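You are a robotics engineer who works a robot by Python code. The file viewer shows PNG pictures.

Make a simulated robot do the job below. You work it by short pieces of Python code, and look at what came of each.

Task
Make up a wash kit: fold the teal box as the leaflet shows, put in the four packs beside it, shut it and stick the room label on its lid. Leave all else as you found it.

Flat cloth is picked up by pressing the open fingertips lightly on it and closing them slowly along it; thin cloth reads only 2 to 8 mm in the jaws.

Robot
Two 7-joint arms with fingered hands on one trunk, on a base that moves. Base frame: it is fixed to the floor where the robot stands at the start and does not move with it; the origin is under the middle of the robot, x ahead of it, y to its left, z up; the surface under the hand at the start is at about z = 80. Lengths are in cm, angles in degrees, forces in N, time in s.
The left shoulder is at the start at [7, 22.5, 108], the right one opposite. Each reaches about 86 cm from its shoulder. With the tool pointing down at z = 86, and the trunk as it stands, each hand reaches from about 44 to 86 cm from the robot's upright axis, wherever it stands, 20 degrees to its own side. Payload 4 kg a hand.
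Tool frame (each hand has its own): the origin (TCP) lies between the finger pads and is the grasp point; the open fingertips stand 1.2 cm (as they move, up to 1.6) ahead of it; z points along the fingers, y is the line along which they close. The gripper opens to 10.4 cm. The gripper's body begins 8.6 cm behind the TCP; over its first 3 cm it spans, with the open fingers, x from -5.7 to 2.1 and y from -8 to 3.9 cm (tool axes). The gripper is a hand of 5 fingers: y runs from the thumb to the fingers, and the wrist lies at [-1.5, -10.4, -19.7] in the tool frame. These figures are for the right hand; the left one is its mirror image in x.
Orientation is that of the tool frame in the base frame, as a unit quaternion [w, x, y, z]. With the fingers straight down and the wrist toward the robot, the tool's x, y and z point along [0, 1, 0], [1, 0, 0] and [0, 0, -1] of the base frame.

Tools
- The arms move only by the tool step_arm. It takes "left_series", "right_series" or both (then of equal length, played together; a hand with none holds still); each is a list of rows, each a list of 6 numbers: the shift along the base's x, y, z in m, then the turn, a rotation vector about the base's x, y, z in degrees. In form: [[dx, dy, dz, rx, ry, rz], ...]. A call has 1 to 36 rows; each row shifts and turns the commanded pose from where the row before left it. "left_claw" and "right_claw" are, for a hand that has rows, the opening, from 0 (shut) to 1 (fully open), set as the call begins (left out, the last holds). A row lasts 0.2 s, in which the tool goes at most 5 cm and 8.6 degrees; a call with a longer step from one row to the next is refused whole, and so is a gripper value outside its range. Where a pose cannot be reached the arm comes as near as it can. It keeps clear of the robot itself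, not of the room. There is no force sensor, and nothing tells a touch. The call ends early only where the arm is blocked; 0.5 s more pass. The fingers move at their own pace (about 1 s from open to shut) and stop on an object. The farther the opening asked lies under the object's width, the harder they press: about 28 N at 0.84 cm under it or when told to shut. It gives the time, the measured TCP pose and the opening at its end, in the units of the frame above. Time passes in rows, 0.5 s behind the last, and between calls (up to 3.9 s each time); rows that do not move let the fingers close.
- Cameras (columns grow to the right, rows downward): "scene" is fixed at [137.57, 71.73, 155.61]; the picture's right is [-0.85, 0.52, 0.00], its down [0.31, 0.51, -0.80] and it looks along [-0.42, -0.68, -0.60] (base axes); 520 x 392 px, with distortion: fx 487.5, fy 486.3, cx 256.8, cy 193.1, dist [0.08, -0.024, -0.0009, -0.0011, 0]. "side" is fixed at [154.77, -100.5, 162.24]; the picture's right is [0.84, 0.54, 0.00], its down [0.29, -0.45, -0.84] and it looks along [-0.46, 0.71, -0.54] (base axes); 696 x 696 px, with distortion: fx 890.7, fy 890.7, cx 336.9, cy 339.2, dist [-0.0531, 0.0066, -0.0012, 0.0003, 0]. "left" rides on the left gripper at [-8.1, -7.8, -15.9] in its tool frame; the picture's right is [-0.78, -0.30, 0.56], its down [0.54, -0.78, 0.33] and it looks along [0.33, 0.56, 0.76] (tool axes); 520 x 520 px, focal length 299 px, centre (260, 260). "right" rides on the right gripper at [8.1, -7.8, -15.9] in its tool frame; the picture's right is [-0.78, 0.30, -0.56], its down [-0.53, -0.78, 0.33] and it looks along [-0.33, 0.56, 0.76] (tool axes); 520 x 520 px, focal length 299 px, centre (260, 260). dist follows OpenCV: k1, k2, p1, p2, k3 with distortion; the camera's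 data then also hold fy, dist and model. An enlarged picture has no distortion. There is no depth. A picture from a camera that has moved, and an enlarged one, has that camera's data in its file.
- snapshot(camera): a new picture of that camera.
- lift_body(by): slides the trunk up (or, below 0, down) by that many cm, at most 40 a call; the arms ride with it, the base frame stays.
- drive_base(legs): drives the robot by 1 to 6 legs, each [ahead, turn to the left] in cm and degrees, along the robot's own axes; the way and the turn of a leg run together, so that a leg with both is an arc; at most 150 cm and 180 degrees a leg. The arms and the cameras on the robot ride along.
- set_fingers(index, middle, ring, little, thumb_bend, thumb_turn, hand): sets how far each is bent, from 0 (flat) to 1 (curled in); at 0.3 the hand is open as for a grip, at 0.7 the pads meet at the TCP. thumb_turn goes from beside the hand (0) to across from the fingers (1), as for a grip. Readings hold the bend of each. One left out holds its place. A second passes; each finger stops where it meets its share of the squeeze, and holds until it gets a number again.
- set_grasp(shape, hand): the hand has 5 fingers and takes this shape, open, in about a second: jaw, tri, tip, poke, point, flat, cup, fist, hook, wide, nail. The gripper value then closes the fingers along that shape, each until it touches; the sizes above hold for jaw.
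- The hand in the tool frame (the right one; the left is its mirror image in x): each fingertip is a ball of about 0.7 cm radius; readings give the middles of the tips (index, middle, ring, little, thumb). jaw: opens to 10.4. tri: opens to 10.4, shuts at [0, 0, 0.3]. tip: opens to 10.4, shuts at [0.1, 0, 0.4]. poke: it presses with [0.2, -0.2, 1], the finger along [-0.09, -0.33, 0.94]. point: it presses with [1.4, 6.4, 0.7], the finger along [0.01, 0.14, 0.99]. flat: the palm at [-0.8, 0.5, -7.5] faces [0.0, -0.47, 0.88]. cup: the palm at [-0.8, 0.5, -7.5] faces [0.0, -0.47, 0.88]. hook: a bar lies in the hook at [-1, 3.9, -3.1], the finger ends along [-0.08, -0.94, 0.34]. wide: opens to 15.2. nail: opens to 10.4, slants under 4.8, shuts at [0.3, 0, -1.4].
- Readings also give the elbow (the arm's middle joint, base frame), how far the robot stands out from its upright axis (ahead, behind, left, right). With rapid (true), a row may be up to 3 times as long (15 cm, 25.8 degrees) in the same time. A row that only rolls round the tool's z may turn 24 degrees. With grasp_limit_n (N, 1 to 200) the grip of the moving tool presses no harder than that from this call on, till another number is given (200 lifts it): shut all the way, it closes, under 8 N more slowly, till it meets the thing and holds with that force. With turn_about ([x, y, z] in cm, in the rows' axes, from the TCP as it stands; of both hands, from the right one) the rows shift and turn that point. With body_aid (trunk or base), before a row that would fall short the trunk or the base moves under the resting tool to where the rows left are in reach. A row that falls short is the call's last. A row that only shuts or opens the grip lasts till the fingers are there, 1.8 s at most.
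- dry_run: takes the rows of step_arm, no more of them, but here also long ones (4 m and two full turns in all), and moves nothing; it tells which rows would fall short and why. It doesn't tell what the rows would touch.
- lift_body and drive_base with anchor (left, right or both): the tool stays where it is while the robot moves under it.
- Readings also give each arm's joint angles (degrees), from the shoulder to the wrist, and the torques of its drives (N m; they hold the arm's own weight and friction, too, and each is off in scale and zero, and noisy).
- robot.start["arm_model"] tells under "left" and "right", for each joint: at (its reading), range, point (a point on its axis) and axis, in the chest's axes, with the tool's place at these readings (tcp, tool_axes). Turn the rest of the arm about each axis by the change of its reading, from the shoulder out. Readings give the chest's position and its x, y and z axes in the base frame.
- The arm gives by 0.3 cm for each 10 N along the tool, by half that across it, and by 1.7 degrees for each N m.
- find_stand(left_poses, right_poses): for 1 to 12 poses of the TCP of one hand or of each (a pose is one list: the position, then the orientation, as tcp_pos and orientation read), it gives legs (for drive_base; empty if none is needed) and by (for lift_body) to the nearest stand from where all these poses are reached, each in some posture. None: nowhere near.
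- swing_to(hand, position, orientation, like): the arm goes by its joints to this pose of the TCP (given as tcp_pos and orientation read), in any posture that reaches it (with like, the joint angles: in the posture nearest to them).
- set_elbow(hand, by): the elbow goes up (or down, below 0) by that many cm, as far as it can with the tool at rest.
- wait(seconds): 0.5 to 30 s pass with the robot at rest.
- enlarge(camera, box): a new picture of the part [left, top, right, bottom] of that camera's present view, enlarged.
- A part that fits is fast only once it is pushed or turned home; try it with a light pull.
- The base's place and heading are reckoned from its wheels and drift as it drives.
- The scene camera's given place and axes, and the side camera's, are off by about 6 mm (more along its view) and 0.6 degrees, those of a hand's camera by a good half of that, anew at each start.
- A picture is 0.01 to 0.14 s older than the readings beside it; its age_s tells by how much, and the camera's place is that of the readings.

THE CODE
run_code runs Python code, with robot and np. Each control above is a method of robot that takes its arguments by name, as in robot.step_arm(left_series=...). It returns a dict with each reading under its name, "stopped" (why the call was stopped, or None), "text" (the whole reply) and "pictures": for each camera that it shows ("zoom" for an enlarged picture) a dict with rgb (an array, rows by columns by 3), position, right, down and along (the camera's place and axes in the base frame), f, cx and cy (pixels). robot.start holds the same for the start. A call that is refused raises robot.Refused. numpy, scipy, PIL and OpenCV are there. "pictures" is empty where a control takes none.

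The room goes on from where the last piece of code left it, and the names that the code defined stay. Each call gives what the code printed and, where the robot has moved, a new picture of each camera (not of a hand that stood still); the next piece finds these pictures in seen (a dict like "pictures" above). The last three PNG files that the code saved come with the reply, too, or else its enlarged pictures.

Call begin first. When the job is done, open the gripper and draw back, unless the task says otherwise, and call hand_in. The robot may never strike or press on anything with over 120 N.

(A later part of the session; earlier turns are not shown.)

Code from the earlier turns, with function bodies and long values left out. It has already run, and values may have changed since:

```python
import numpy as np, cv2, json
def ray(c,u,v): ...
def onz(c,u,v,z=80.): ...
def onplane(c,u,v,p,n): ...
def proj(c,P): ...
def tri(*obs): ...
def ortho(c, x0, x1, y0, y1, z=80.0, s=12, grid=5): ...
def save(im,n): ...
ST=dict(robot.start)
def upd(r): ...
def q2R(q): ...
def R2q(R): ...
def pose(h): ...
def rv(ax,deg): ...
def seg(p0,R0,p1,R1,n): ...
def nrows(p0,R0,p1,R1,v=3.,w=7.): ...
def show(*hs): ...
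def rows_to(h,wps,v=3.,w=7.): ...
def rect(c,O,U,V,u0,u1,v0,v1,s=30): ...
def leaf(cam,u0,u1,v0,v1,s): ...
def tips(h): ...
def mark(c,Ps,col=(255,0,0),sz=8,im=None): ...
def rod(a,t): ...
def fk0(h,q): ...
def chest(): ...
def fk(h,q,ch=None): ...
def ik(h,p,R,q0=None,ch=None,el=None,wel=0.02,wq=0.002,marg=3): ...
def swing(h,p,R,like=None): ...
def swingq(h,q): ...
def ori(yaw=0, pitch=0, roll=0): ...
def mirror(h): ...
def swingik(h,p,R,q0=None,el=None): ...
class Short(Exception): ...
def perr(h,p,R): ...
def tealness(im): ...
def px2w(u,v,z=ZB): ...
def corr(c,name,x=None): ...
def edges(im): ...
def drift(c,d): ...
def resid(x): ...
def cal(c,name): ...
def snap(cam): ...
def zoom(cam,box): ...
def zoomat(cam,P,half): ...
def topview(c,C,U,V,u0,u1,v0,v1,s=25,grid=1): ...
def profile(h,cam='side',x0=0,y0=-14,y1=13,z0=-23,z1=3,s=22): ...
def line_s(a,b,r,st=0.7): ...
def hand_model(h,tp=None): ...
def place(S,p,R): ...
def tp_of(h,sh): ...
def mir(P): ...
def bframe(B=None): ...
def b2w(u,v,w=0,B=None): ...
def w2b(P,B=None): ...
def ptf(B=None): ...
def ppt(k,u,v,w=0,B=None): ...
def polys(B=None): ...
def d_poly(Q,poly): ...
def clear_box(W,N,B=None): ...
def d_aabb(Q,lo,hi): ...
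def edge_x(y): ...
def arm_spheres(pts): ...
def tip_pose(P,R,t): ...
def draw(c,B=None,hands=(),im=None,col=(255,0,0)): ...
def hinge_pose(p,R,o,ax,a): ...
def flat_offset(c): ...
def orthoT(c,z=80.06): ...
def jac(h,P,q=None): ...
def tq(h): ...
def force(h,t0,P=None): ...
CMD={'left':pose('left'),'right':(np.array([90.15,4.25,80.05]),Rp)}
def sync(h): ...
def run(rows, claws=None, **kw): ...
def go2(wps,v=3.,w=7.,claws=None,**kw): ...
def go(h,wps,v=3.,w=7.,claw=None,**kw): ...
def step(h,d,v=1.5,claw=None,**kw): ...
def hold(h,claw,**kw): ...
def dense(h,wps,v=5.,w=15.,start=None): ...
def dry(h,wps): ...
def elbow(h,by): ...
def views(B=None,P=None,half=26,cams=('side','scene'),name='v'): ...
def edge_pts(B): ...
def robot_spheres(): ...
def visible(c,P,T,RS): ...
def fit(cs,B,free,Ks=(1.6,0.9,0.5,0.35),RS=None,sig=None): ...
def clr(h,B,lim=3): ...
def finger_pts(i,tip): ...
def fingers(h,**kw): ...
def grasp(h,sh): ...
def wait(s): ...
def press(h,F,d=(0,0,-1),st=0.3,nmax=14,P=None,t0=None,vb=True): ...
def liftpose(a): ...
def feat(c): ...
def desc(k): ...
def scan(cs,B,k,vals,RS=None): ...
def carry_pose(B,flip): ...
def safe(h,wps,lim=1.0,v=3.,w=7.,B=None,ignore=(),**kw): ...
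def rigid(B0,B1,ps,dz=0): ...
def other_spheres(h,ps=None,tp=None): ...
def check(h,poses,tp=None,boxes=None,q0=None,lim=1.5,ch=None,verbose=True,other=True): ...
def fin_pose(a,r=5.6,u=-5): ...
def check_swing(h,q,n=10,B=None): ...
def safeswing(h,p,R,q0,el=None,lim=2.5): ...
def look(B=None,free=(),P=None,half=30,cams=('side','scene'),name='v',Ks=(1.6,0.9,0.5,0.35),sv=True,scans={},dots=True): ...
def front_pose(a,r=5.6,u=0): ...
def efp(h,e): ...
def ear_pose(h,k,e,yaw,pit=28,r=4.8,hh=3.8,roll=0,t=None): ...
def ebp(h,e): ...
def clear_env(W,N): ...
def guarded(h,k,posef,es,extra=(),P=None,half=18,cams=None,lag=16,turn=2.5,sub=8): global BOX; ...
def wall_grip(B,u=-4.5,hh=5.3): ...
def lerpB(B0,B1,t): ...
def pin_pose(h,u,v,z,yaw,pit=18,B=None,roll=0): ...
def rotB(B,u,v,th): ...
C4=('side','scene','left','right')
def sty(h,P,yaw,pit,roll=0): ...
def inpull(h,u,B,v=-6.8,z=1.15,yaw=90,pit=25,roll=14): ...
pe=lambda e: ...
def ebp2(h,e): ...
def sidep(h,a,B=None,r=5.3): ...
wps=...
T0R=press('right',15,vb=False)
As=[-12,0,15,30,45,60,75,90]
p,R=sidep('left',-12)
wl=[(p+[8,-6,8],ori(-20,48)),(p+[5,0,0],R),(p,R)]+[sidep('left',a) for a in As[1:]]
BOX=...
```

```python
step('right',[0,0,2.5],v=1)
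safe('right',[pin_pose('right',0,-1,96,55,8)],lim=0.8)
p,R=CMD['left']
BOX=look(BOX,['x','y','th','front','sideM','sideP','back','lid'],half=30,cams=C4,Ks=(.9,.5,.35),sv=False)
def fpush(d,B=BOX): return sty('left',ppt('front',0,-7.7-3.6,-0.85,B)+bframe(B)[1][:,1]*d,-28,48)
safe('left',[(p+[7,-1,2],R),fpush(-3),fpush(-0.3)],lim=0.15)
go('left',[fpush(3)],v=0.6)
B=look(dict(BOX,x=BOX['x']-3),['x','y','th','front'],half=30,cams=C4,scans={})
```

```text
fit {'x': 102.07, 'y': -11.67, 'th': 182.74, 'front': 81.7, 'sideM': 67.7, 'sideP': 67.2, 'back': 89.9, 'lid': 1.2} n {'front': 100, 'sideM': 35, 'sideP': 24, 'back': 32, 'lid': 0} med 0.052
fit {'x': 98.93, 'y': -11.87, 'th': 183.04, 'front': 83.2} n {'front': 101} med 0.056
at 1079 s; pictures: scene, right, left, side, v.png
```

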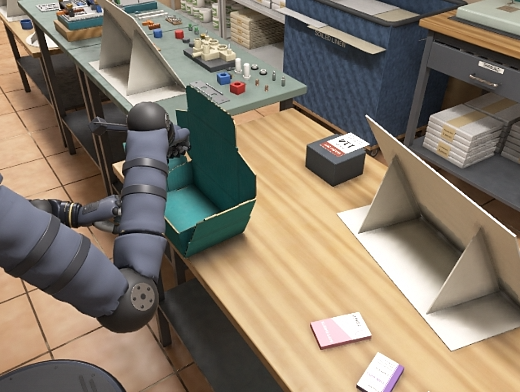

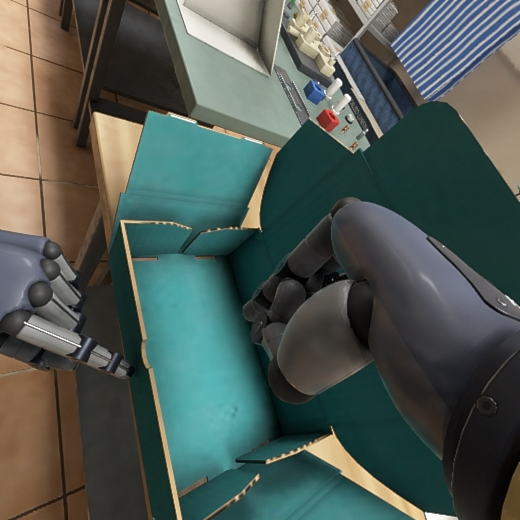

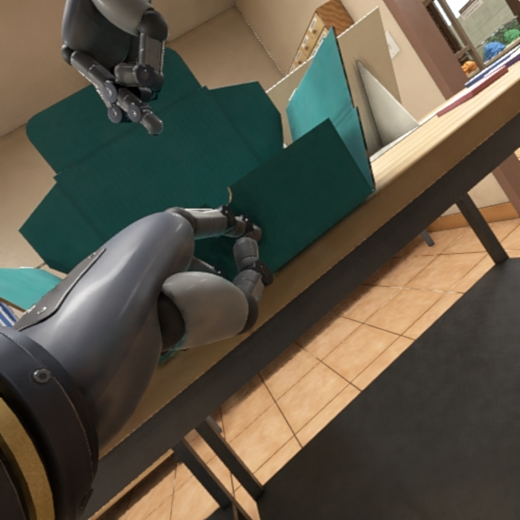

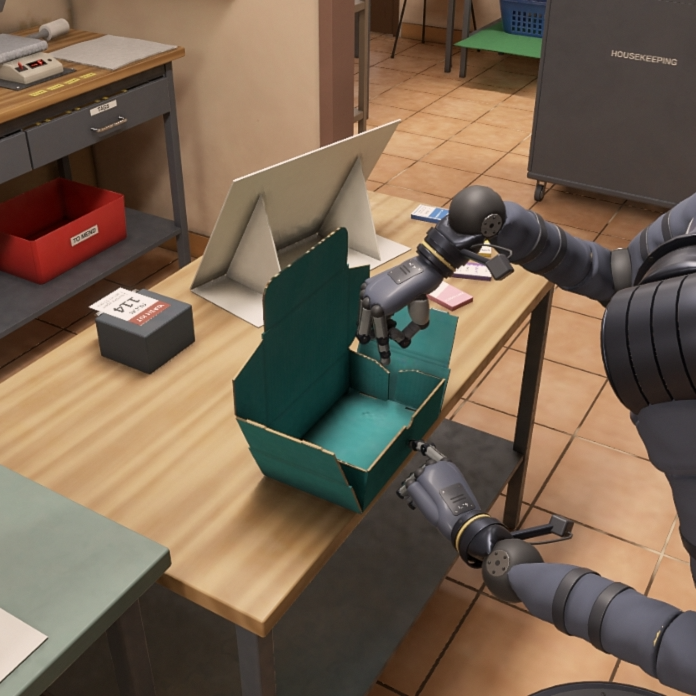

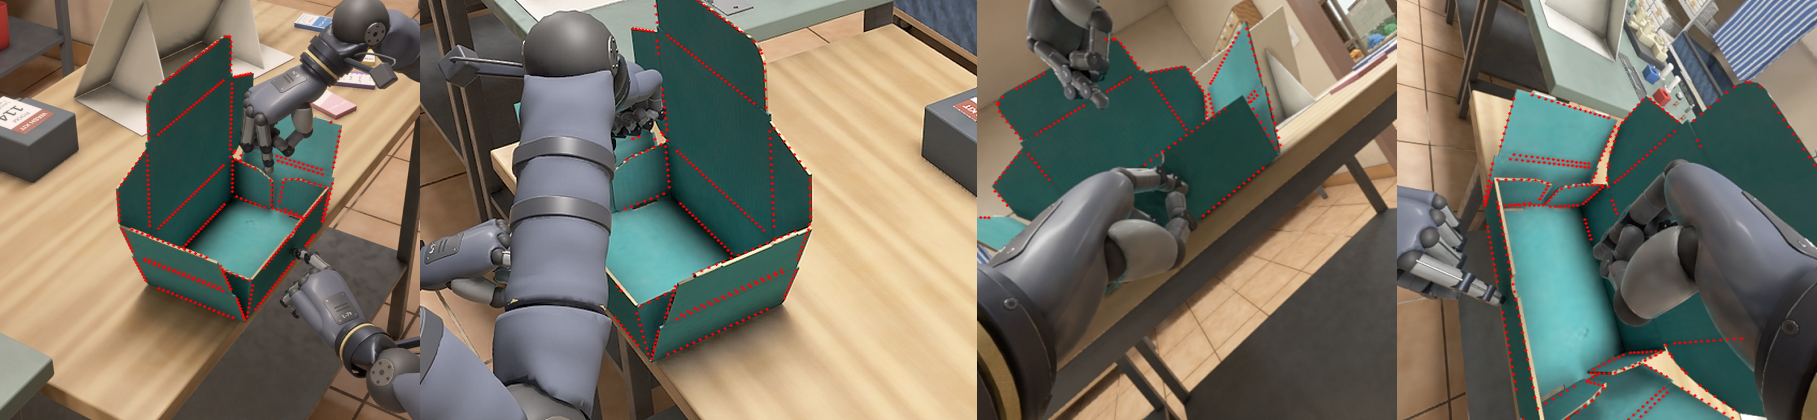

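```python
BOX=dict(B)
p,R=CMD['left']
safe('left',[(p+[4,-1,0],R),(np.array([112,-32,86.]),ori(-50,35)),(np.array([108,-38,92.]),ori(-70,30))],lim=0.1)
grasp('left','jaw'); wait(0.6)
JT={}
for c in (1,0.85,0.7,0.55,0.4,0.25,0.1,0.0):
    hold('left',c); JT[c]=np.array(ST['left_fingertips']); print(c,ST['left_grip_width'],JT[c].tolist())
hold('left',0.7); show()
```

```text
1 9.46 [[-0.64, 5.8, 0.3], [1.13, 5.86, 0.38], [2.68, 5.97, 0.04], [4.29, 5.62, -1.9], [-0.02, -5.93, 0.1]]
0.85 9.03 [[-0.6, 5.07, 0.36], [1.12, 5.37, 0.37], [2.7, 5.14, -0.02], [4.35, 5.16, -1.59], [-0.03, -4.94, 0.47]]
0.7 7.09 [[-0.62, 4.26, 0.38], [1.14, 4.29, 0.43], [2.73, 4.43, -0.07], [4.24, 4.63, -1.31], [0.02, -4.3, 0.28]]
0.55 5.64 [[-0.64, 3.51, 0.44], [1.05, 3.48, 0.44], [2.86, 3.7, -0.03], [4.21, 3.77, -1.21], [0.07, -3.58, 0.25]]
0.4 4.18 [[-0.61, 2.8, 0.37], [1.04, 2.69, 0.39], [2.78, 2.78, -0.03], [4.13, 3.05, -1.25], [0.02, -2.95, 0.33]]
0.25 2.48 [[-0.62, 2.06, 0.41], [1.18, 2.01, 0.45], [2.85, 2.18, 0.06], [4.3, 2.3, -1.17], [0.01, -1.98, 0.27]]
0.1 1.02 [[-0.55, 0.66, 0.29], [1.07, 1.03, 0.36], [2.81, 1.16, -0.05], [4.39, 1.49, -1.19], [-0.12, -0.74, 0.08]]
0.0 0.02 [[-0.49, 0.52, 0.4], [1.09, 0.47, 0.36], [2.81, 0.43, 0.01], [4.31, 0.46, -1.2], [0.13, -0.4, 0.14]]
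left [107.84 -37.95  91.9 ] z [-0.18  0.46 -0.87] y [-0.3   0.82  0.5 ] w 7.1 J [-5.8, 70.9, -15.4, 104.5, 137.1, -48.0, -89.5] el [141.82, -64.33, 112.79]
right [103.08 -11.59  96.43] z [-0.08 -0.11 -0.99] y [-0.57 -0.81  0.14] w 0.0 J [33.5, 21.2, -42.6, 118.1, 41.4, -78.2, 4.2] el [124.12, 22.08, 99.07]
at 1093 s; pictures: scene, left, side
```

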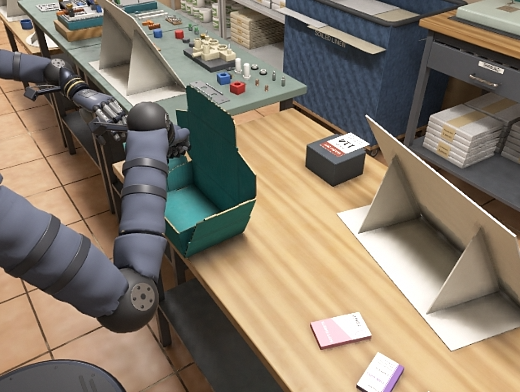

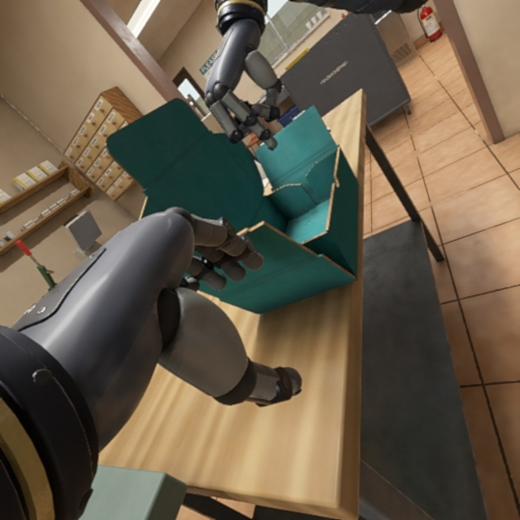

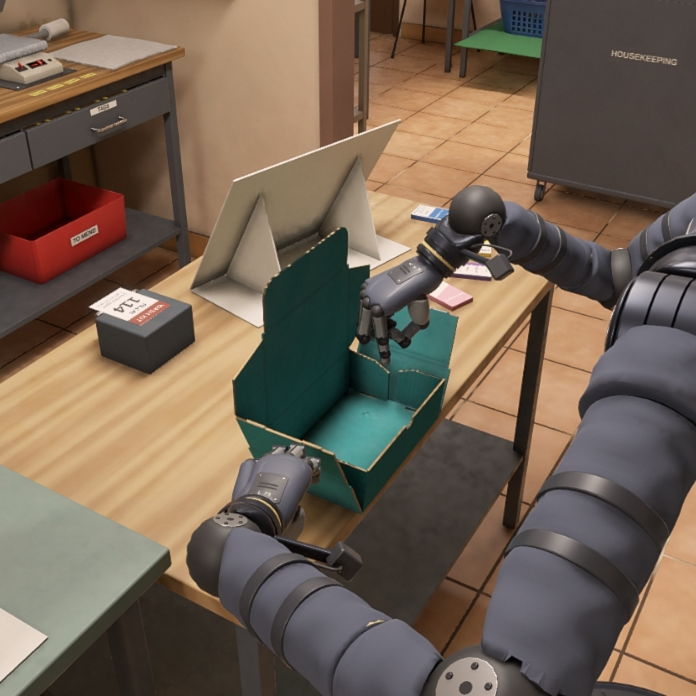

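```python
def jaw_tips(h,c):
    y=0.72+5.1*c; t=np.array([[0.6,y,0.38],[-1.1,y,0.42],[-2.8,y+0.12,0],[-4.25,y+0.3,-1.25],[0,-y,0.27]]); t[:,0]*=(-1 if h=='left' else 1); return t
def rstate(h,phi,side=90,B=None):
    s='M' if h=='left' else 'P'; return dict(B or BOX,**{'side'+s:side,'top'+s:phi/2,'in'+s:phi/2})
def rollp(h,phi,side=90,B=None,v=-0.8,c=None,gap=0.1):
    m=mirror(h); s='M' if h=='left' else 'P'; B=B or BOX; I=lambda xs,ys: float(np.interp(phi,xs,ys))
    def FT(ph,sd):
        Bq=rstate(h,ph,sd,B)
        return ppt('in'+s,-m*(20.3+np.interp(ph,[0,90,180],[4.6,5.0,4.9])),v,-0.83,Bq),ppt('side'+s,-m*(12.15+np.interp(ph,[90,150,180],[4.4,3.8,2.9])),v,-0.83-gap,Bq)
    F,T=FT(phi,side); F2,T2=FT(max(phi,90),90)
    d=F2-T2; L=np.linalg.norm(d); pit=np.degrees(np.arcsin(d[2]/L))
    if phi<90: pit=I([0,90],[44,pit])
    cc=(L/2-0.72)/5.1
    R=ori(-m*90+B['th']-180,pit)
    y=0.72+5.1*(cc if c is None else c)
    return (F-R@np.array([0,y,0.4]),R),cc,pit
st=[(0,62),(0,68),(25,80),(50,90),(70,90),(90,90),(110,90),(130,90),(150,90),(165,90),(180,90)]
q=[25,25,-30,70,85,-70,-70]
for ph,sd in st:
    ps,c,pit=rollp('left',ph,sd)
    r=check('left',[ps],tp=jaw_tips('left',c),boxes=[rstate('left',ph,max(sd,68))],other=None,q0=q,verbose=False)[0]; q=r[0]
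    print(ph,sd,ps[0].round(1),'c %.2f pit %.0f ik %.1f'%(c,pit,r[1]),q.round(),{k:x for k,x in r[2].items() if x[0]<1.3})
S,N=hand_model('left',jaw_tips('left',0.68)); OL=np.vstack([place(S,*rollp('left',ph)[0]) for ph in (70,90,110)])
for u,v in ((1,1),(2.5,1),(4,1)):
  for yaw in (40,50,60):
    for pit in (10,16):
        res=check('right',[pin_pose('right',u,v,80.87,yaw,pit)],tp=tp_of('right','poke'),boxes=[rstate('left',90)],other=OL,verbose=False)
        q,e,c=res[0]
        print(u,v,yaw,pit,round(e,1),{k:x for k,x in c.items() if x[0]<2.0 and k not in('table','base')})
```

```text
0 62 [100.9 -33.7  88.5] c 0.62 pit 44 ik 0.0 [ 20.  32.  -7.  68. 114. -92. -93.] {'inM': (0.65, 'middle2')}
0 68 [100.8 -32.6  89.1] c 0.62 pit 44 ik 0.0 [ 19.  32.  -7.  71. 113. -91. -91.] {'inM': (-0.68, 'middle2')}
25 80 [100.6 -28.   90.5] c 0.62 pit 41 ik 0.0 [ 19.  30. -10.  79. 109. -85. -84.] {'inM': (0.01, 'middle3')}
50 90 [100.4 -23.8  89.7] c 0.62 pit 39 ik 0.0 [ 20.  27. -14.  82. 104. -80. -81.] {'inM': (0.01, 'middle3')}
70 90 [100.3 -22.6  88.5] c 0.62 pit 37 ik 0.0 [ 20.  26. -15.  82. 102. -79. -80.] {'efM': (0.89, 'thumb3'), 'sideM': (0.8, 'thumb3'), 'inM': (0.01, 'middle3')}
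90 90 [100.3 -21.9  86.9] c 0.62 pit 34 ik 0.0 [ 20.  25. -17.  81.  99. -78. -81.] {'ebM': (1.11, 'thumb3'), 'efM': (0.27, 'thumb3'), 'sideM': (0.2, 'thumb3'), 'inM': (0.01, 'middle3')}
110 90 [100.3 -21.8  85.9] c 0.54 pit 23 ik 0.0 [ 22.  27. -22.  86.  89. -76. -72.] {'ebM': (1.09, 'thumb3'), 'efM': (0.24, 'thumb3'), 'sideM': (0.18, 'thumb3'), 'inM': (0.02, 'middle3')}
130 90 [100.3 -22.1  85. ] c 0.44 pit 12 ik 0.0 [ 26.  28. -27.  89.  79. -77. -64.] {'ebM': (1.07, 'thumb3'), 'efM': (0.22, 'thumb3'), 'sideM': (0.16, 'thumb3'), 'inM': (0.02, 'middle3')}
150 90 [100.3 -22.5  84.2] c 0.32 pit 0 ik 0.0 [ 29.  27. -33.  91.  69. -81. -56.] {'ebM': (1.05, 'thumb3'), 'efM': (0.19, 'thumb3'), 'sideM': (0.13, 'thumb3'), 'inM': (0.02, 'middle3')}
165 90 [100.3 -23.   83.6] c 0.22 pit -5 ik 0.0 [ 31.  27. -35.  91.  65. -82. -53.] {'ebM': (1.05, 'thumb3'), 'efM': (0.17, 'thumb3'), 'sideM': (0.12, 'thumb3'), 'inM': (0.02, 'middle3')}
180 90 [100.4 -23.6  83.1] c 0.10 pit -7 ik 0.0 [ 31.  27. -37.  91.  63. -83. -53.] {'ebM': (0.31, 'middle3'), 'efM': (0.16, 'thumb3'), 'sideM': (0.11, 'thumb3'), 'inM': (0.03, 'middle3')}
1 1 40 10 0.0 {}
1 1 40 16 0.0 {'front': (1.65, 'thumb0')}
1 1 50 10 0.0 {'back': (1.88, 'little1'), 'lid': (1.76, 'palm'), 'inP': (1.32, 'arm')}
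1 1 50 16 0.0 {'inP': (0.37, 'arm')}
1 1 60 10 0.0 {'back': (1.58, 'little1'), 'lid': (1.3, 'palm'), 'inP': (0.06, 'arm')}
1 1 60 16 0.0 {'back': (1.89, 'little1'), 'lid': (1.83, 'palm'), 'inP': (-1.31, 'arm')}
2.5 1 40 10 0.0 {}
2.5 1 40 16 0.0 {'front': (1.65, 'thumb0'), 'inP': (1.74, 'arm')}
2.5 1 50 10 0.0 {'back': (1.88, 'little1'), 'lid': (1.76, 'palm'), 'inP': (0.72, 'arm')}
2.5 1 50 16 0.0 {'inP': (-0.41, 'arm')}
2.5 1 60 10 0.0 {'back': (1.58, 'little1'), 'lid': (1.3, 'palm'), 'inP': (-0.35, 'arm')}
2.5 1 60 16 0.0 {'back': (1.89, 'little1'), 'lid': (1.83, 'palm'), 'inP': (-1.85, 'arm')}
4 1 40 10 0.0 {'inP': (1.52, 'arm')}
4 1 40 16 0.0 {'front': (1.65, 'thumb0'), 'ebP': (1.96, 'little3'), 'inP': (0.67, 'cuff')}
4 1 50 10 0.0 {'back': (1.88, 'little1'), 'lid': (1.76, 'palm'), 'inP': (0.08, 'arm')}
4 1 50 16 0.0 {'inP': (-1.28, 'arm')}
4 1 60 10 0.0 {'back': (1.58, 'little1'), 'lid': (1.3, 'palm'), 'efP': (1.95, 'thumb0'), 'inP': (-0.46, 'arm')}
4 1 60 16 0.0 {'back': (1.89, 'little1'), 'lid': (1.83, 'palm'), 'efP': (1.52, 'thumb0'), 'inP': (-2.13, 'cuff')}
at 1093 s; pictures: none, as the robot has not moved
```

```python
def rollp(h,phi,side=90,B=None,v=-0.8,c=None,gap=0.1):
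    m=mirror(h); s='M' if h=='left' else 'P'; B=B or BOX; I=lambda xs,ys: float(np.interp(phi,xs,ys))
    def FT(ph,sd):
        Bq=rstate(h,ph,sd,B)
        return ppt('in'+s,-m*(20.3+np.interp(ph,[0,60,180],[5.2,5.0,4.9])),v,-0.83,Bq),ppt('side'+s,-m*(12.15+np.interp(ph,[90,150,180],[4.4,3.8,2.9])),v,-0.83-gap,Bq)
    F,T=FT(phi,side); F2,T2=FT(max(phi,90),90)
    d=F2-T2; L=np.linalg.norm(d); pit=np.degrees(np.arcsin(d[2]/L))
    if phi<90: pit=I([0,25,90],[52,44,pit])
    pit=max(pit,-3)
    cc=(L/2-0.72)/5.1
    R=ori(-m*90+B['th']-180,pit)
    y=0.72+5.1*(cc if c is None else c)
    return (F-R@np.array([0,y,0.4]),R),cc,pit
elbow('left',-10)
safe('right',[pin_pose('right',1,1,92,42,13),pin_pose('right',1,1,82.2,42,13)],ignore=('base','table'))
go('right',[pin_pose('right',1,1,81.35,42,13)],v=1)
T0R=press('right',13,vb=False); print(force('right',T0R),tips('right')[0])
BOX=look(BOX,['x','y','th','back','lid','front','sideP','sideM'],half=30,cams=C4,Ks=(.9,.5,.35),sv=False)
ps,c,pit=rollp('left',0,58); hold('left',c)
safe('left',[(ps[0]+[2,-3,2],ps[1]),ps],lim=0.5); show()
BOX=look(BOX,[],P=b2w(-10,0,8),half=22,cams=C4)
```

```text
[ 0.22 -1.49 13.85] [ 97.95 -10.96  81.04]
fit {'x': 98.85, 'y': -11.89, 'th': 183.03, 'back': 90.5, 'lid': 0.8, 'front': 82.9, 'sideP': 66.9, 'sideM': 68.5} n {'back': 17, 'lid': 0, 'front': 108, 'sideP': 20, 'sideM': 27} med 0.057
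left [100.65 -34.25  88.07] z [-0.05  0.79 -0.62] y [-0.02  0.62  0.79] w 6.34 J [22.4, 32.2, -10.4, 58.0, 122.0, -95.5, -100.6] el [129.9, -50.41, 99.01]
right [ 97.95 -10.77  81.34] z [-0.18 -0.16 -0.97] y [-0.72 -0.65  0.24] w 0.0 J [20.1, 19.4, -44.3, 97.6, 25.4, -47.4, 3.2] el [130.88, 21.63, 94.98]
at 1103 s; pictures: scene, right, left, side, v.png
```

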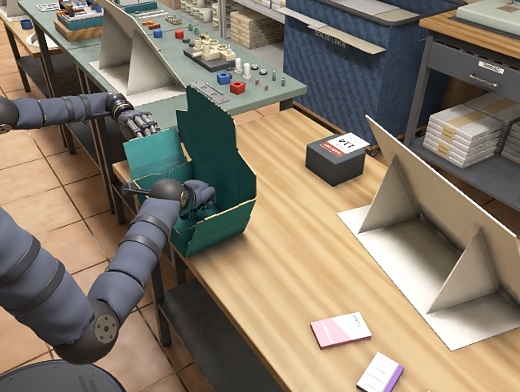

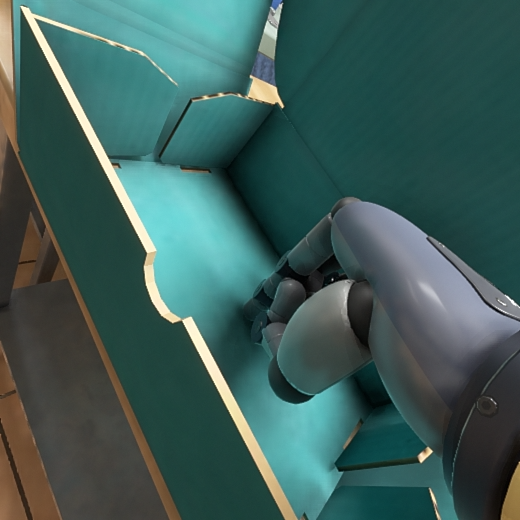

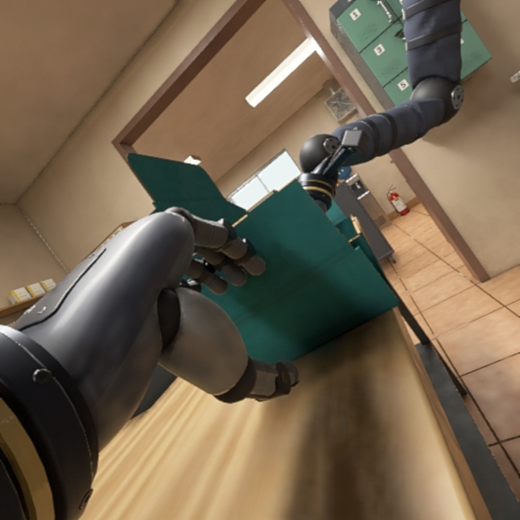

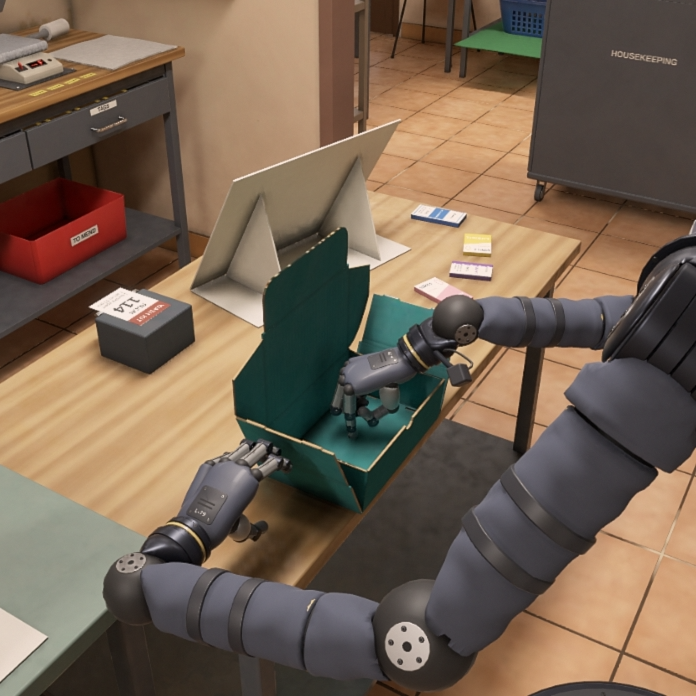

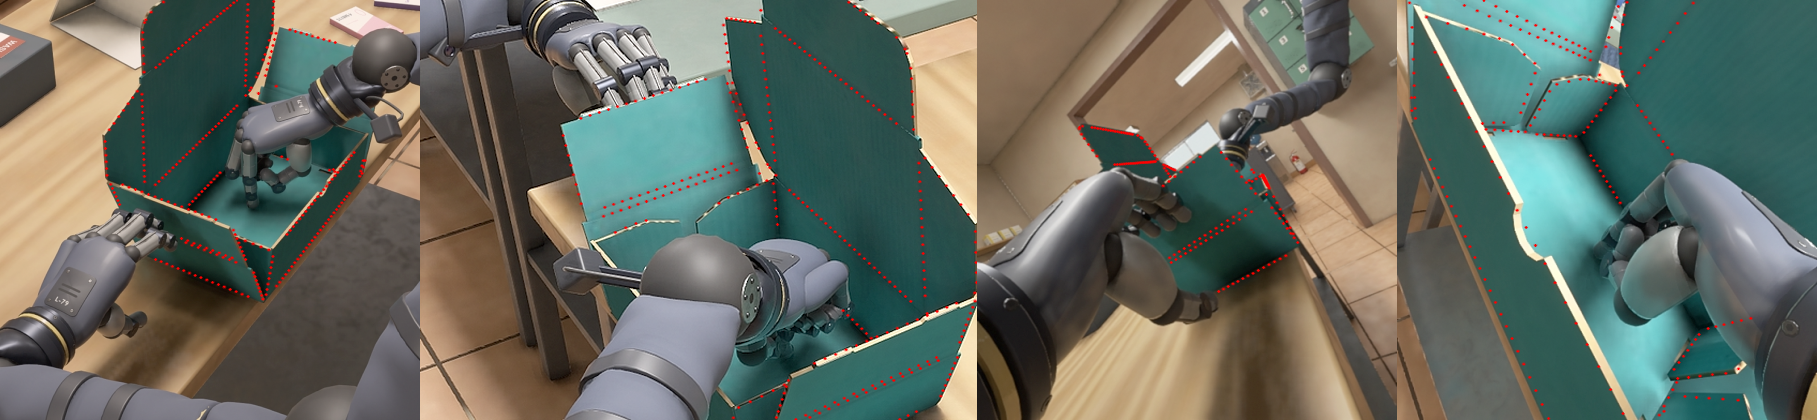

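```python
def lookr(h,phi,side=90,sv=True,more=()):
    global BOX
    s='M' if h=='left' else 'P'
    B=rstate(h,phi,side)
    BOX=look(B,['x','y','th','side'+s,'in'+s,*more],P=b2w(-mirror(h)*9,0,6),half=17,cams=C4,scans={'in'+s:(phi/2-24,phi/2+16)},Ks=(1.0,.6,.35),sv=sv)
    print('   side',round(BOX['side'+s],1),'phi',round(BOX['top'+s]+BOX['in'+s],1),'tips',ST[h+'_fingertips'][1],ST[h+'_fingertips'][4])
go('left',[rollp('left',*a)[0] for a in ((0,68),(10,76),(22,84),(35,90))],v=1,w=4)
lookr('left',35,88,sv=False)
go('left',[rollp('left',a)[0] for a in (45,55,65,75)],v=1,w=4)
lookr('left',75)
```

```text
scan inM 23.5 9.7 next 4.4
fit {'x': 98.83, 'y': -11.93, 'th': 182.96, 'sideM': 92.9, 'inM': 17.1} n {'sideM': 22, 'inM': 77} med 0.061
   side 92.9 phi 34.6 tips [1.2, 3.95, 0.41] [0.01, -3.95, 0.32]
scan inM 35.5 16.3 next 6.9
fit {'x': 98.79, 'y': -11.89, 'th': 183.04, 'sideM': 90.8, 'inM': 34.2} n {'sideM': 35, 'inM': 72} med 0.065
   side 90.8 phi 71.7 tips [1.2, 3.95, 0.41] [0.01, -3.95, 0.32]
at 1108 s; pictures: scene, right, left, side, v.png
```

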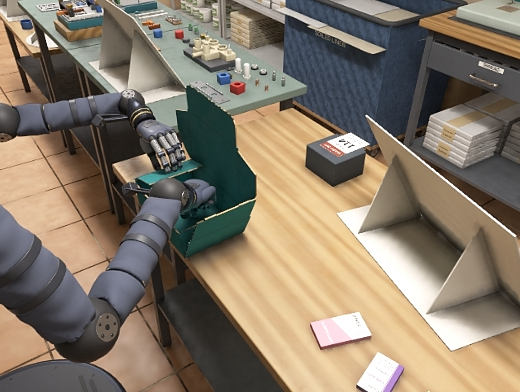

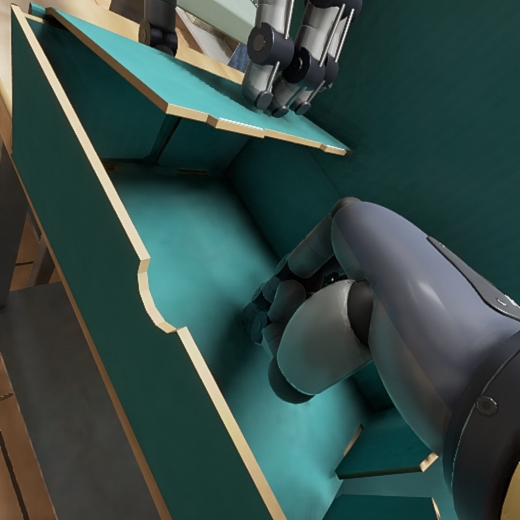

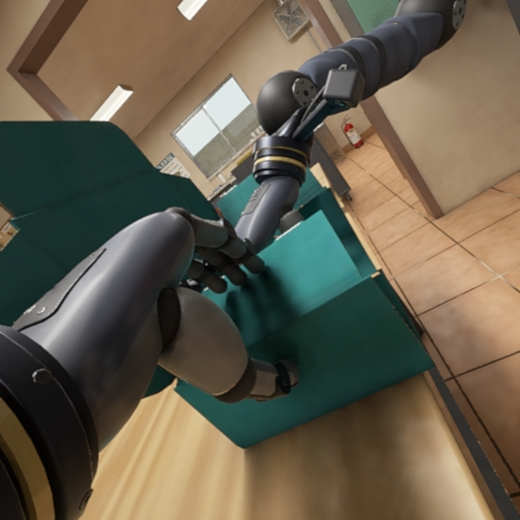

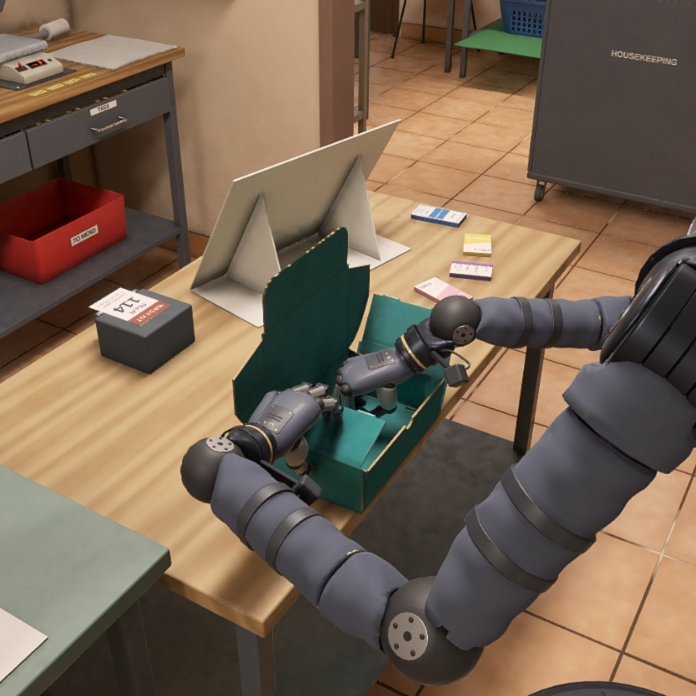

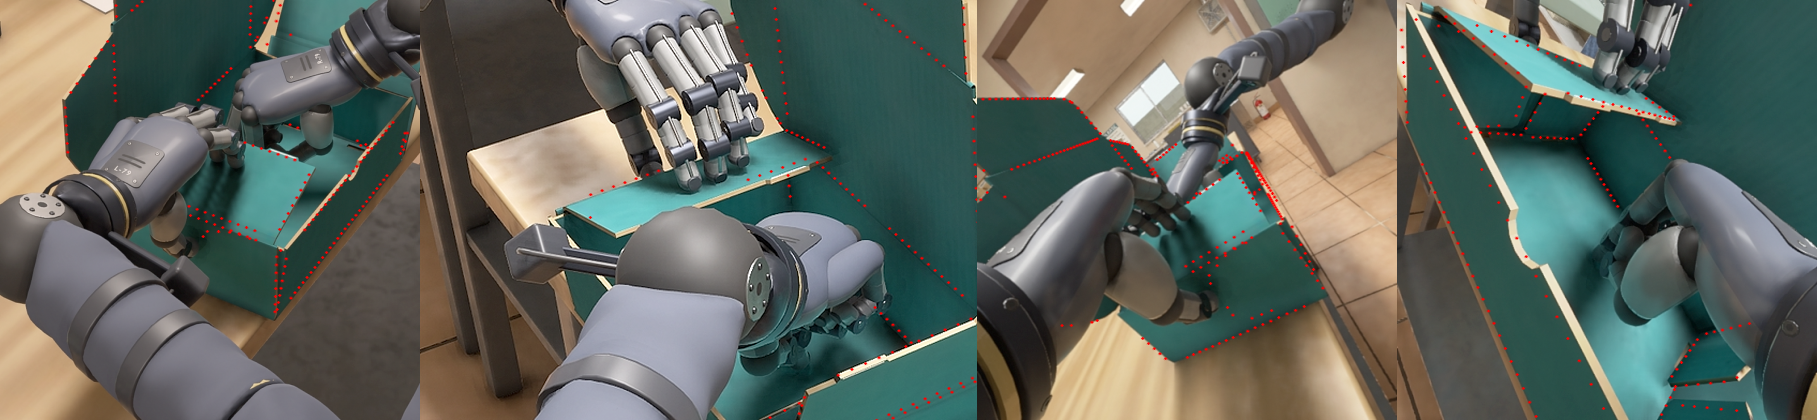

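```python
def rollto(h,phis,gap=0.1):
    for ph in phis:
        ps,c,pit=rollp(h,ph,gap=gap); go(h,[ps],v=0.6,w=4); hold(h,max(c,0))
rollto('left',[90,105,120])
lookr('left',120,sv=False,more=('front',))
rollto('left',[133,146])
lookr('left',146,more=('front',))
```

```text
scan inM 58.0 9.1 next 5.8
fit {'x': 99.03, 'y': -11.89, 'th': 182.59, 'sideM': 92.2, 'inM': 55.5, 'front': 86.7} n {'sideM': 19, 'inM': 47, 'front': 97} med 0.053
   side 92.2 phi 115.5 tips [1.09, 3.22, 0.32] [0.02, -3.14, 0.34]
scan inM 63.0 10.3 next 8.1
fit {'x': 98.81, 'y': -12.16, 'th': 182.77, 'sideM': 91.0, 'inM': 62.8, 'front': 85.4} n {'sideM': 26, 'inM': 27, 'front': 99} med 0.077
   side 91.0 phi 135.8 tips [1.12, 2.88, 0.33] [0.06, -2.54, 0.22]
at 1117 s; pictures: scene, right, left, side, v.png
```

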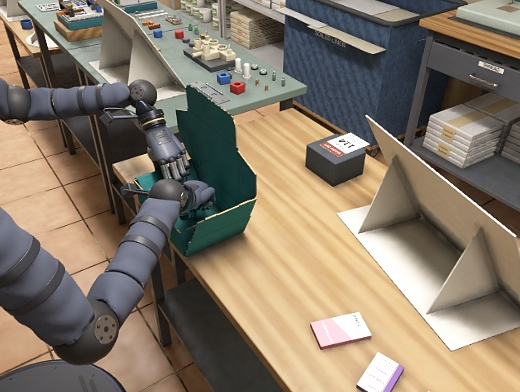

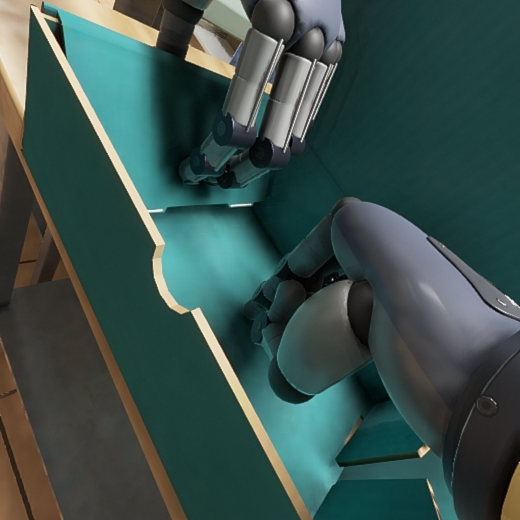

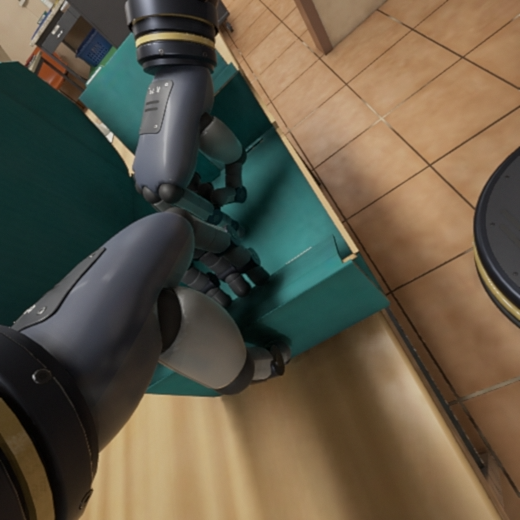

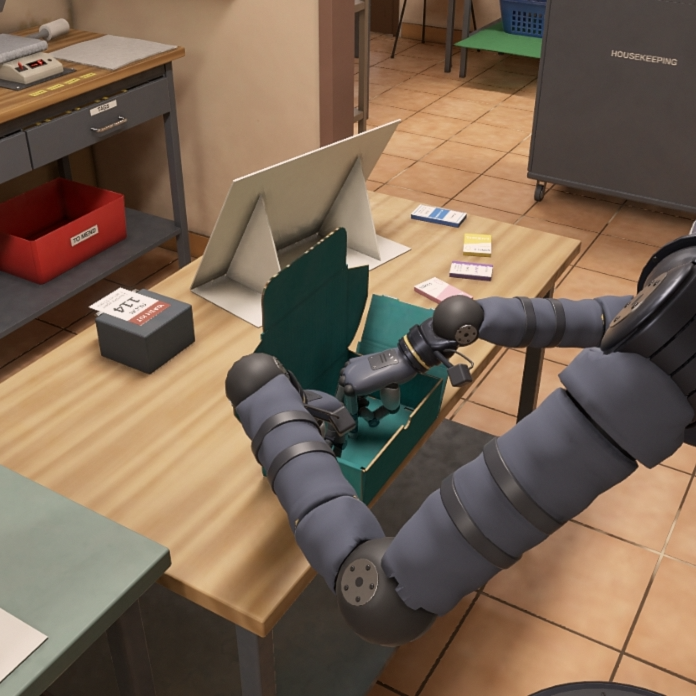

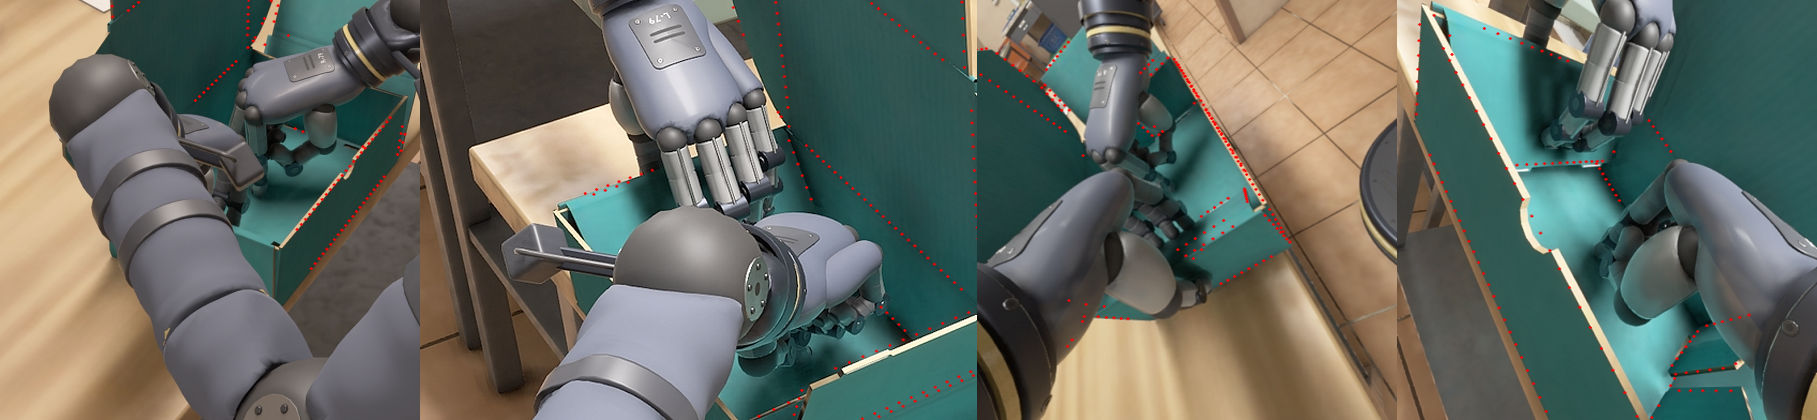

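```python
BOX.update(x=98.82,y=-11.92,th=183.0)
rollto('left',[158,169])
lookr('left',165,sv=False)
BOX.update(x=98.82,y=-11.92,th=183.0)
rollto('left',[180]); print(ST['left_grip_width'],ST['left_fingertips'])
hold('left',0.0); hold('left',0.0); print(ST['left_grip_width'],ST['left_fingertips'])
lookr('left',178)
zoom('right',[80,60,300,280]);
```

```text
scan inM 76.5 6.2 next 2.9
fit {'x': 98.85, 'y': -12.08, 'th': 182.78, 'sideM': 88.8, 'inM': 76.6} n {'sideM': 34, 'inM': 17} med 0.067
   side 88.8 phi 159.1 tips [1.14, 1.86, 0.38] [0.02, -1.62, 0.24]
2.06 [[-0.55, 1.81, 0.28], [1.16, 1.83, 0.32], [2.64, 1.69, -0.03], [4.16, 1.65, -1.25], [-0.09, -1.51, 0.22]]
1.95 [[-0.68, 1.57, 0.29], [1.11, 1.69, 0.27], [2.77, 1.56, -0.1], [4.16, 1.65, -1.25], [-0.04, -1.41, 0.25]]
scan inM 99.0 8.0 next 6.0
fit {'x': 98.73, 'y': -12.06, 'th': 182.85, 'sideM': 88.6, 'inM': 97.3} n {'sideM': 32, 'inM': 9} med 0.096
   side 88.6 phi 186.3 tips [1.11, 1.69, 0.27] [-0.04, -1.41, 0.25]
at 1126 s; pictures: scene, left, side, v.png
```

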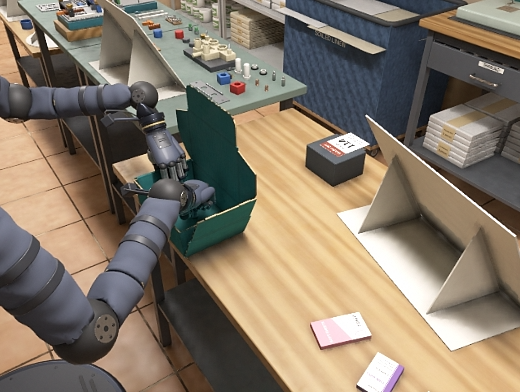

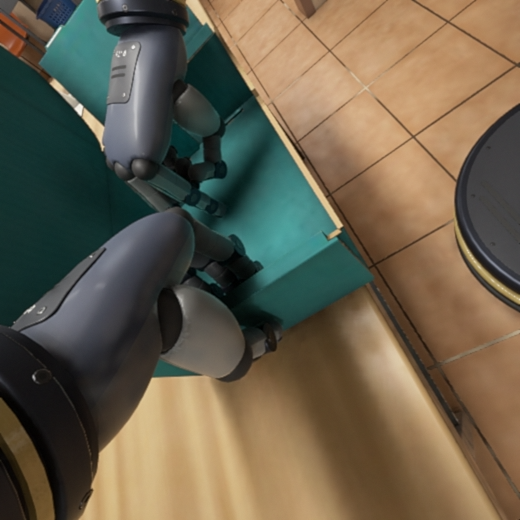

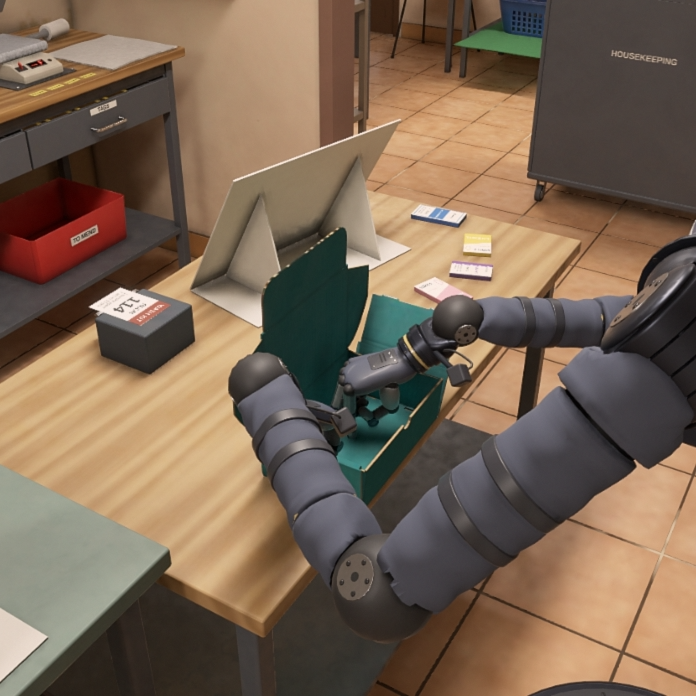

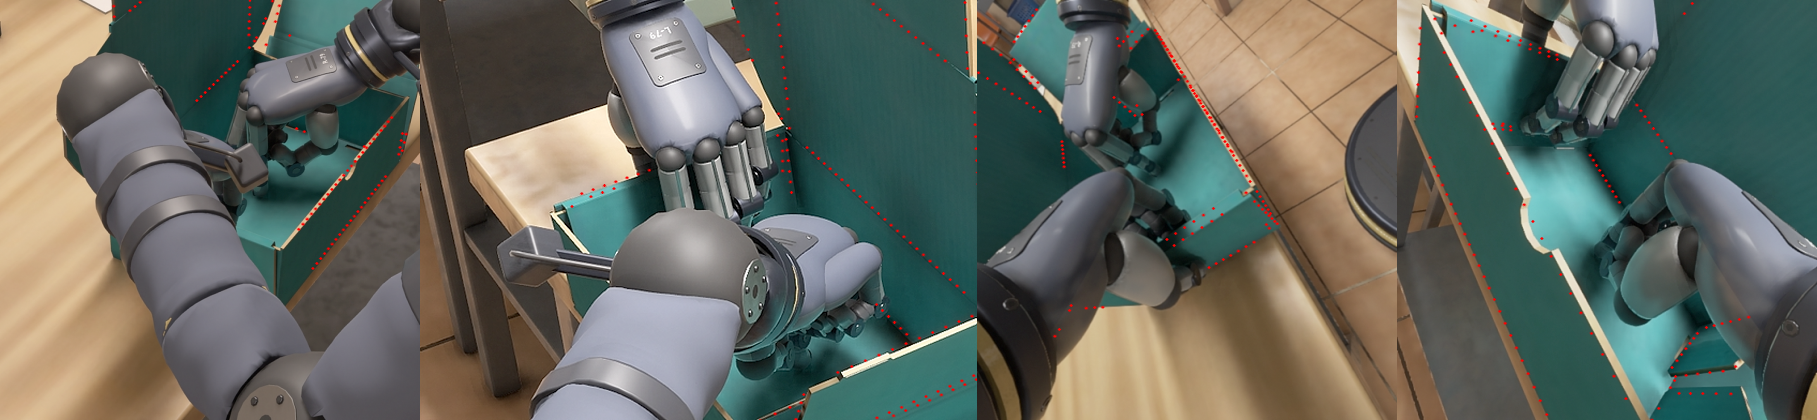

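```python
a=zoom('right',[100,120,260,280]); b=zoom('right',[0,0,160,160]); c=zoomat('side',b2w(-11.5,-7.5,5),6); d=zoom('left',[230,190,390,350])
f=lambda x: cv2.resize((255*(x['rgb']/255.)**0.7).astype(np.uint8),(480,480))
save(np.hstack([f(a),f(b),f(c),f(d)]),'z')
print(force('right',T0R),tips('right')[0], tips('left'))
```

```text
[ 3.74  1.65 14.1 ] [ 97.95 -11.14  81.05] [[100.64 -21.87  82.94]
 [ 98.84 -21.83  82.96]
 [ 97.19 -22.02  83.34]
 [ 95.8  -21.93  84.49]
 [100.13 -24.87  83.13]]
at 1128 s; pictures: z.png
```

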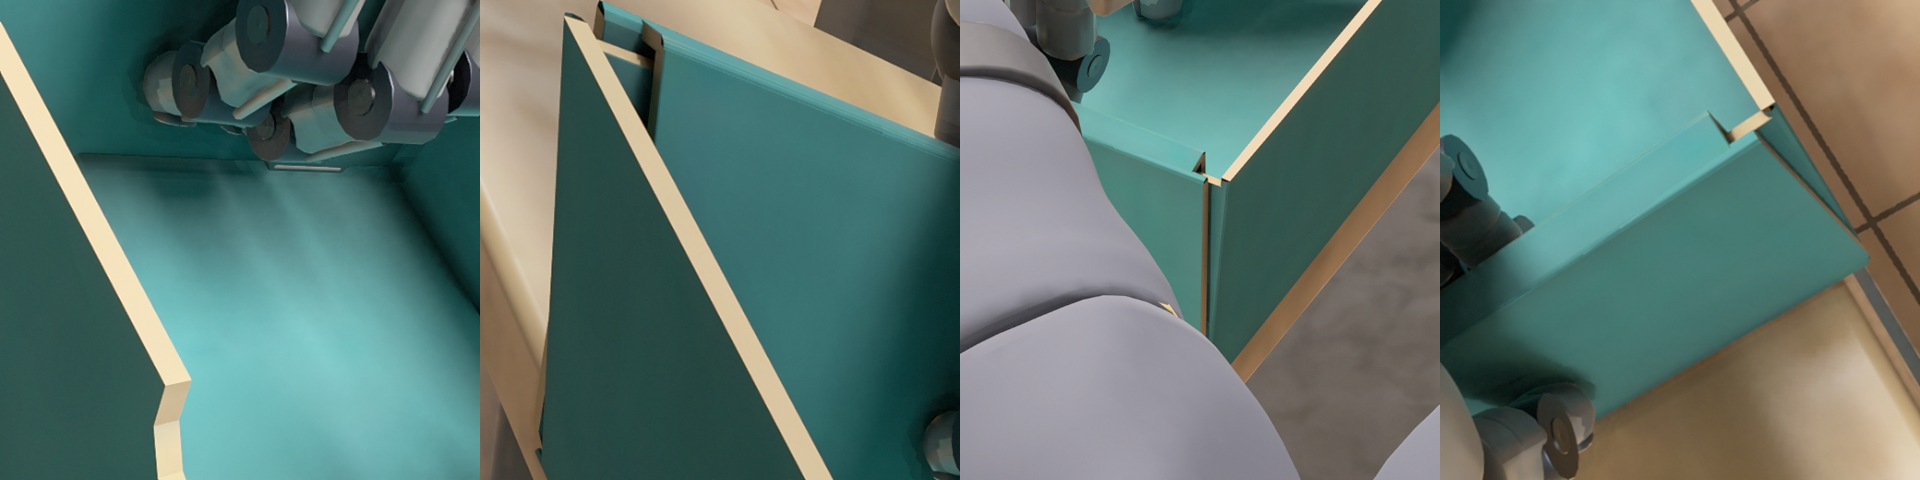

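```python
for i in range(3):
    wait(6); print(ST['left_grip_width'],ST['left_fingertips'],ST['left_bend'])
print(ST['text'])
```

```text
1.04 [[-0.64, 0.85, 0.21], [1.13, 1.01, 0.18], [2.72, 0.99, -0.06], [4.16, 1.21, -1.19], [0.01, -0.87, 0.19]] [0.7, 0.7, 0.7, 0.68, 0.67, 1.0]
1.11 [[-0.54, 0.89, 0.15], [1.04, 0.88, 0.1], [2.72, 0.86, -0.2], [4.16, 1.21, -1.19], [0.13, -0.88, 0.13]] [0.7, 0.7, 0.7, 0.68, 0.66, 1.0]
1.08 [[-0.57, 0.87, 0.17], [1.05, 0.99, 0.15], [2.72, 0.86, -0.2], [4.16, 1.21, -1.19], [-0.06, -0.89, 0.25]] [0.7, 0.7, 0.7, 0.68, 0.67, 1.0]
time_s: 1145.8
left_tcp_pos: [100.15, -23.74, 83.3]
left_orientation: [0.0, -0.024, 0.999, -0.028]
left_grip_width: 1.08
left_shape: jaw
left_bend: [0.7, 0.7, 0.7, 0.68, 0.67, 1.0]
left_fingertips: [[-0.57, 0.87, 0.17], [1.05, 0.99, 0.15], [2.72, 0.86, -0.2], [4.16, 1.21, -1.19], [-0.06, -0.89, 0.25]]
left_joint angles: [34.1, 31.8, -42.0, 89.3, 71.8, -76.2, -54.3]
left_joint torques: [11.65, -2.85, 2.81, 3.72, 1.0, 1.39, -0.14]
left_elbow: [125.16, -49.51, 101.37]
right_tcp_pos: [97.75, -10.98, 81.23]
right_orientation: [0.112, 0.907, -0.402, -0.053]
right_grip_width: 0.0
right_shape: poke
right_bend: [0.71, 0.93, 0.95, 0.96, 1.0, 1.0]
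right_fingertips: [[0.26, 0.03, 0.26], [-0.92, -0.43, -4.69], [-2.48, -0.73, -5.54], [-3.73, -0.87, -6.2], [0.55, -0.26, -4.1]]
right_joint angles: [20.2, 19.3, -44.3, 97.3, 25.2, -47.2, 3.2]
right_joint torques: [1.95, 4.12, -0.32, 0.39, 0.05, -1.26, -0.15]
right_elbow: [130.46, 21.45, 95.14]
trunk travel left (down, up): [-73.7, 20.3]
robot x, y, heading: [149.39, -10.89, 179.6]
stands out: [56.4, 27.0, 46.9, 39.6]
chest position: [149.9, -11.03, 124.12]
chest axes: [[-1.0, 0.0036, 0.0025], [-0.0036, -1.0, -0.0006], [0.0025, -0.0006, 1.0]]
at 1146 s; pictures: scene, left, side
```

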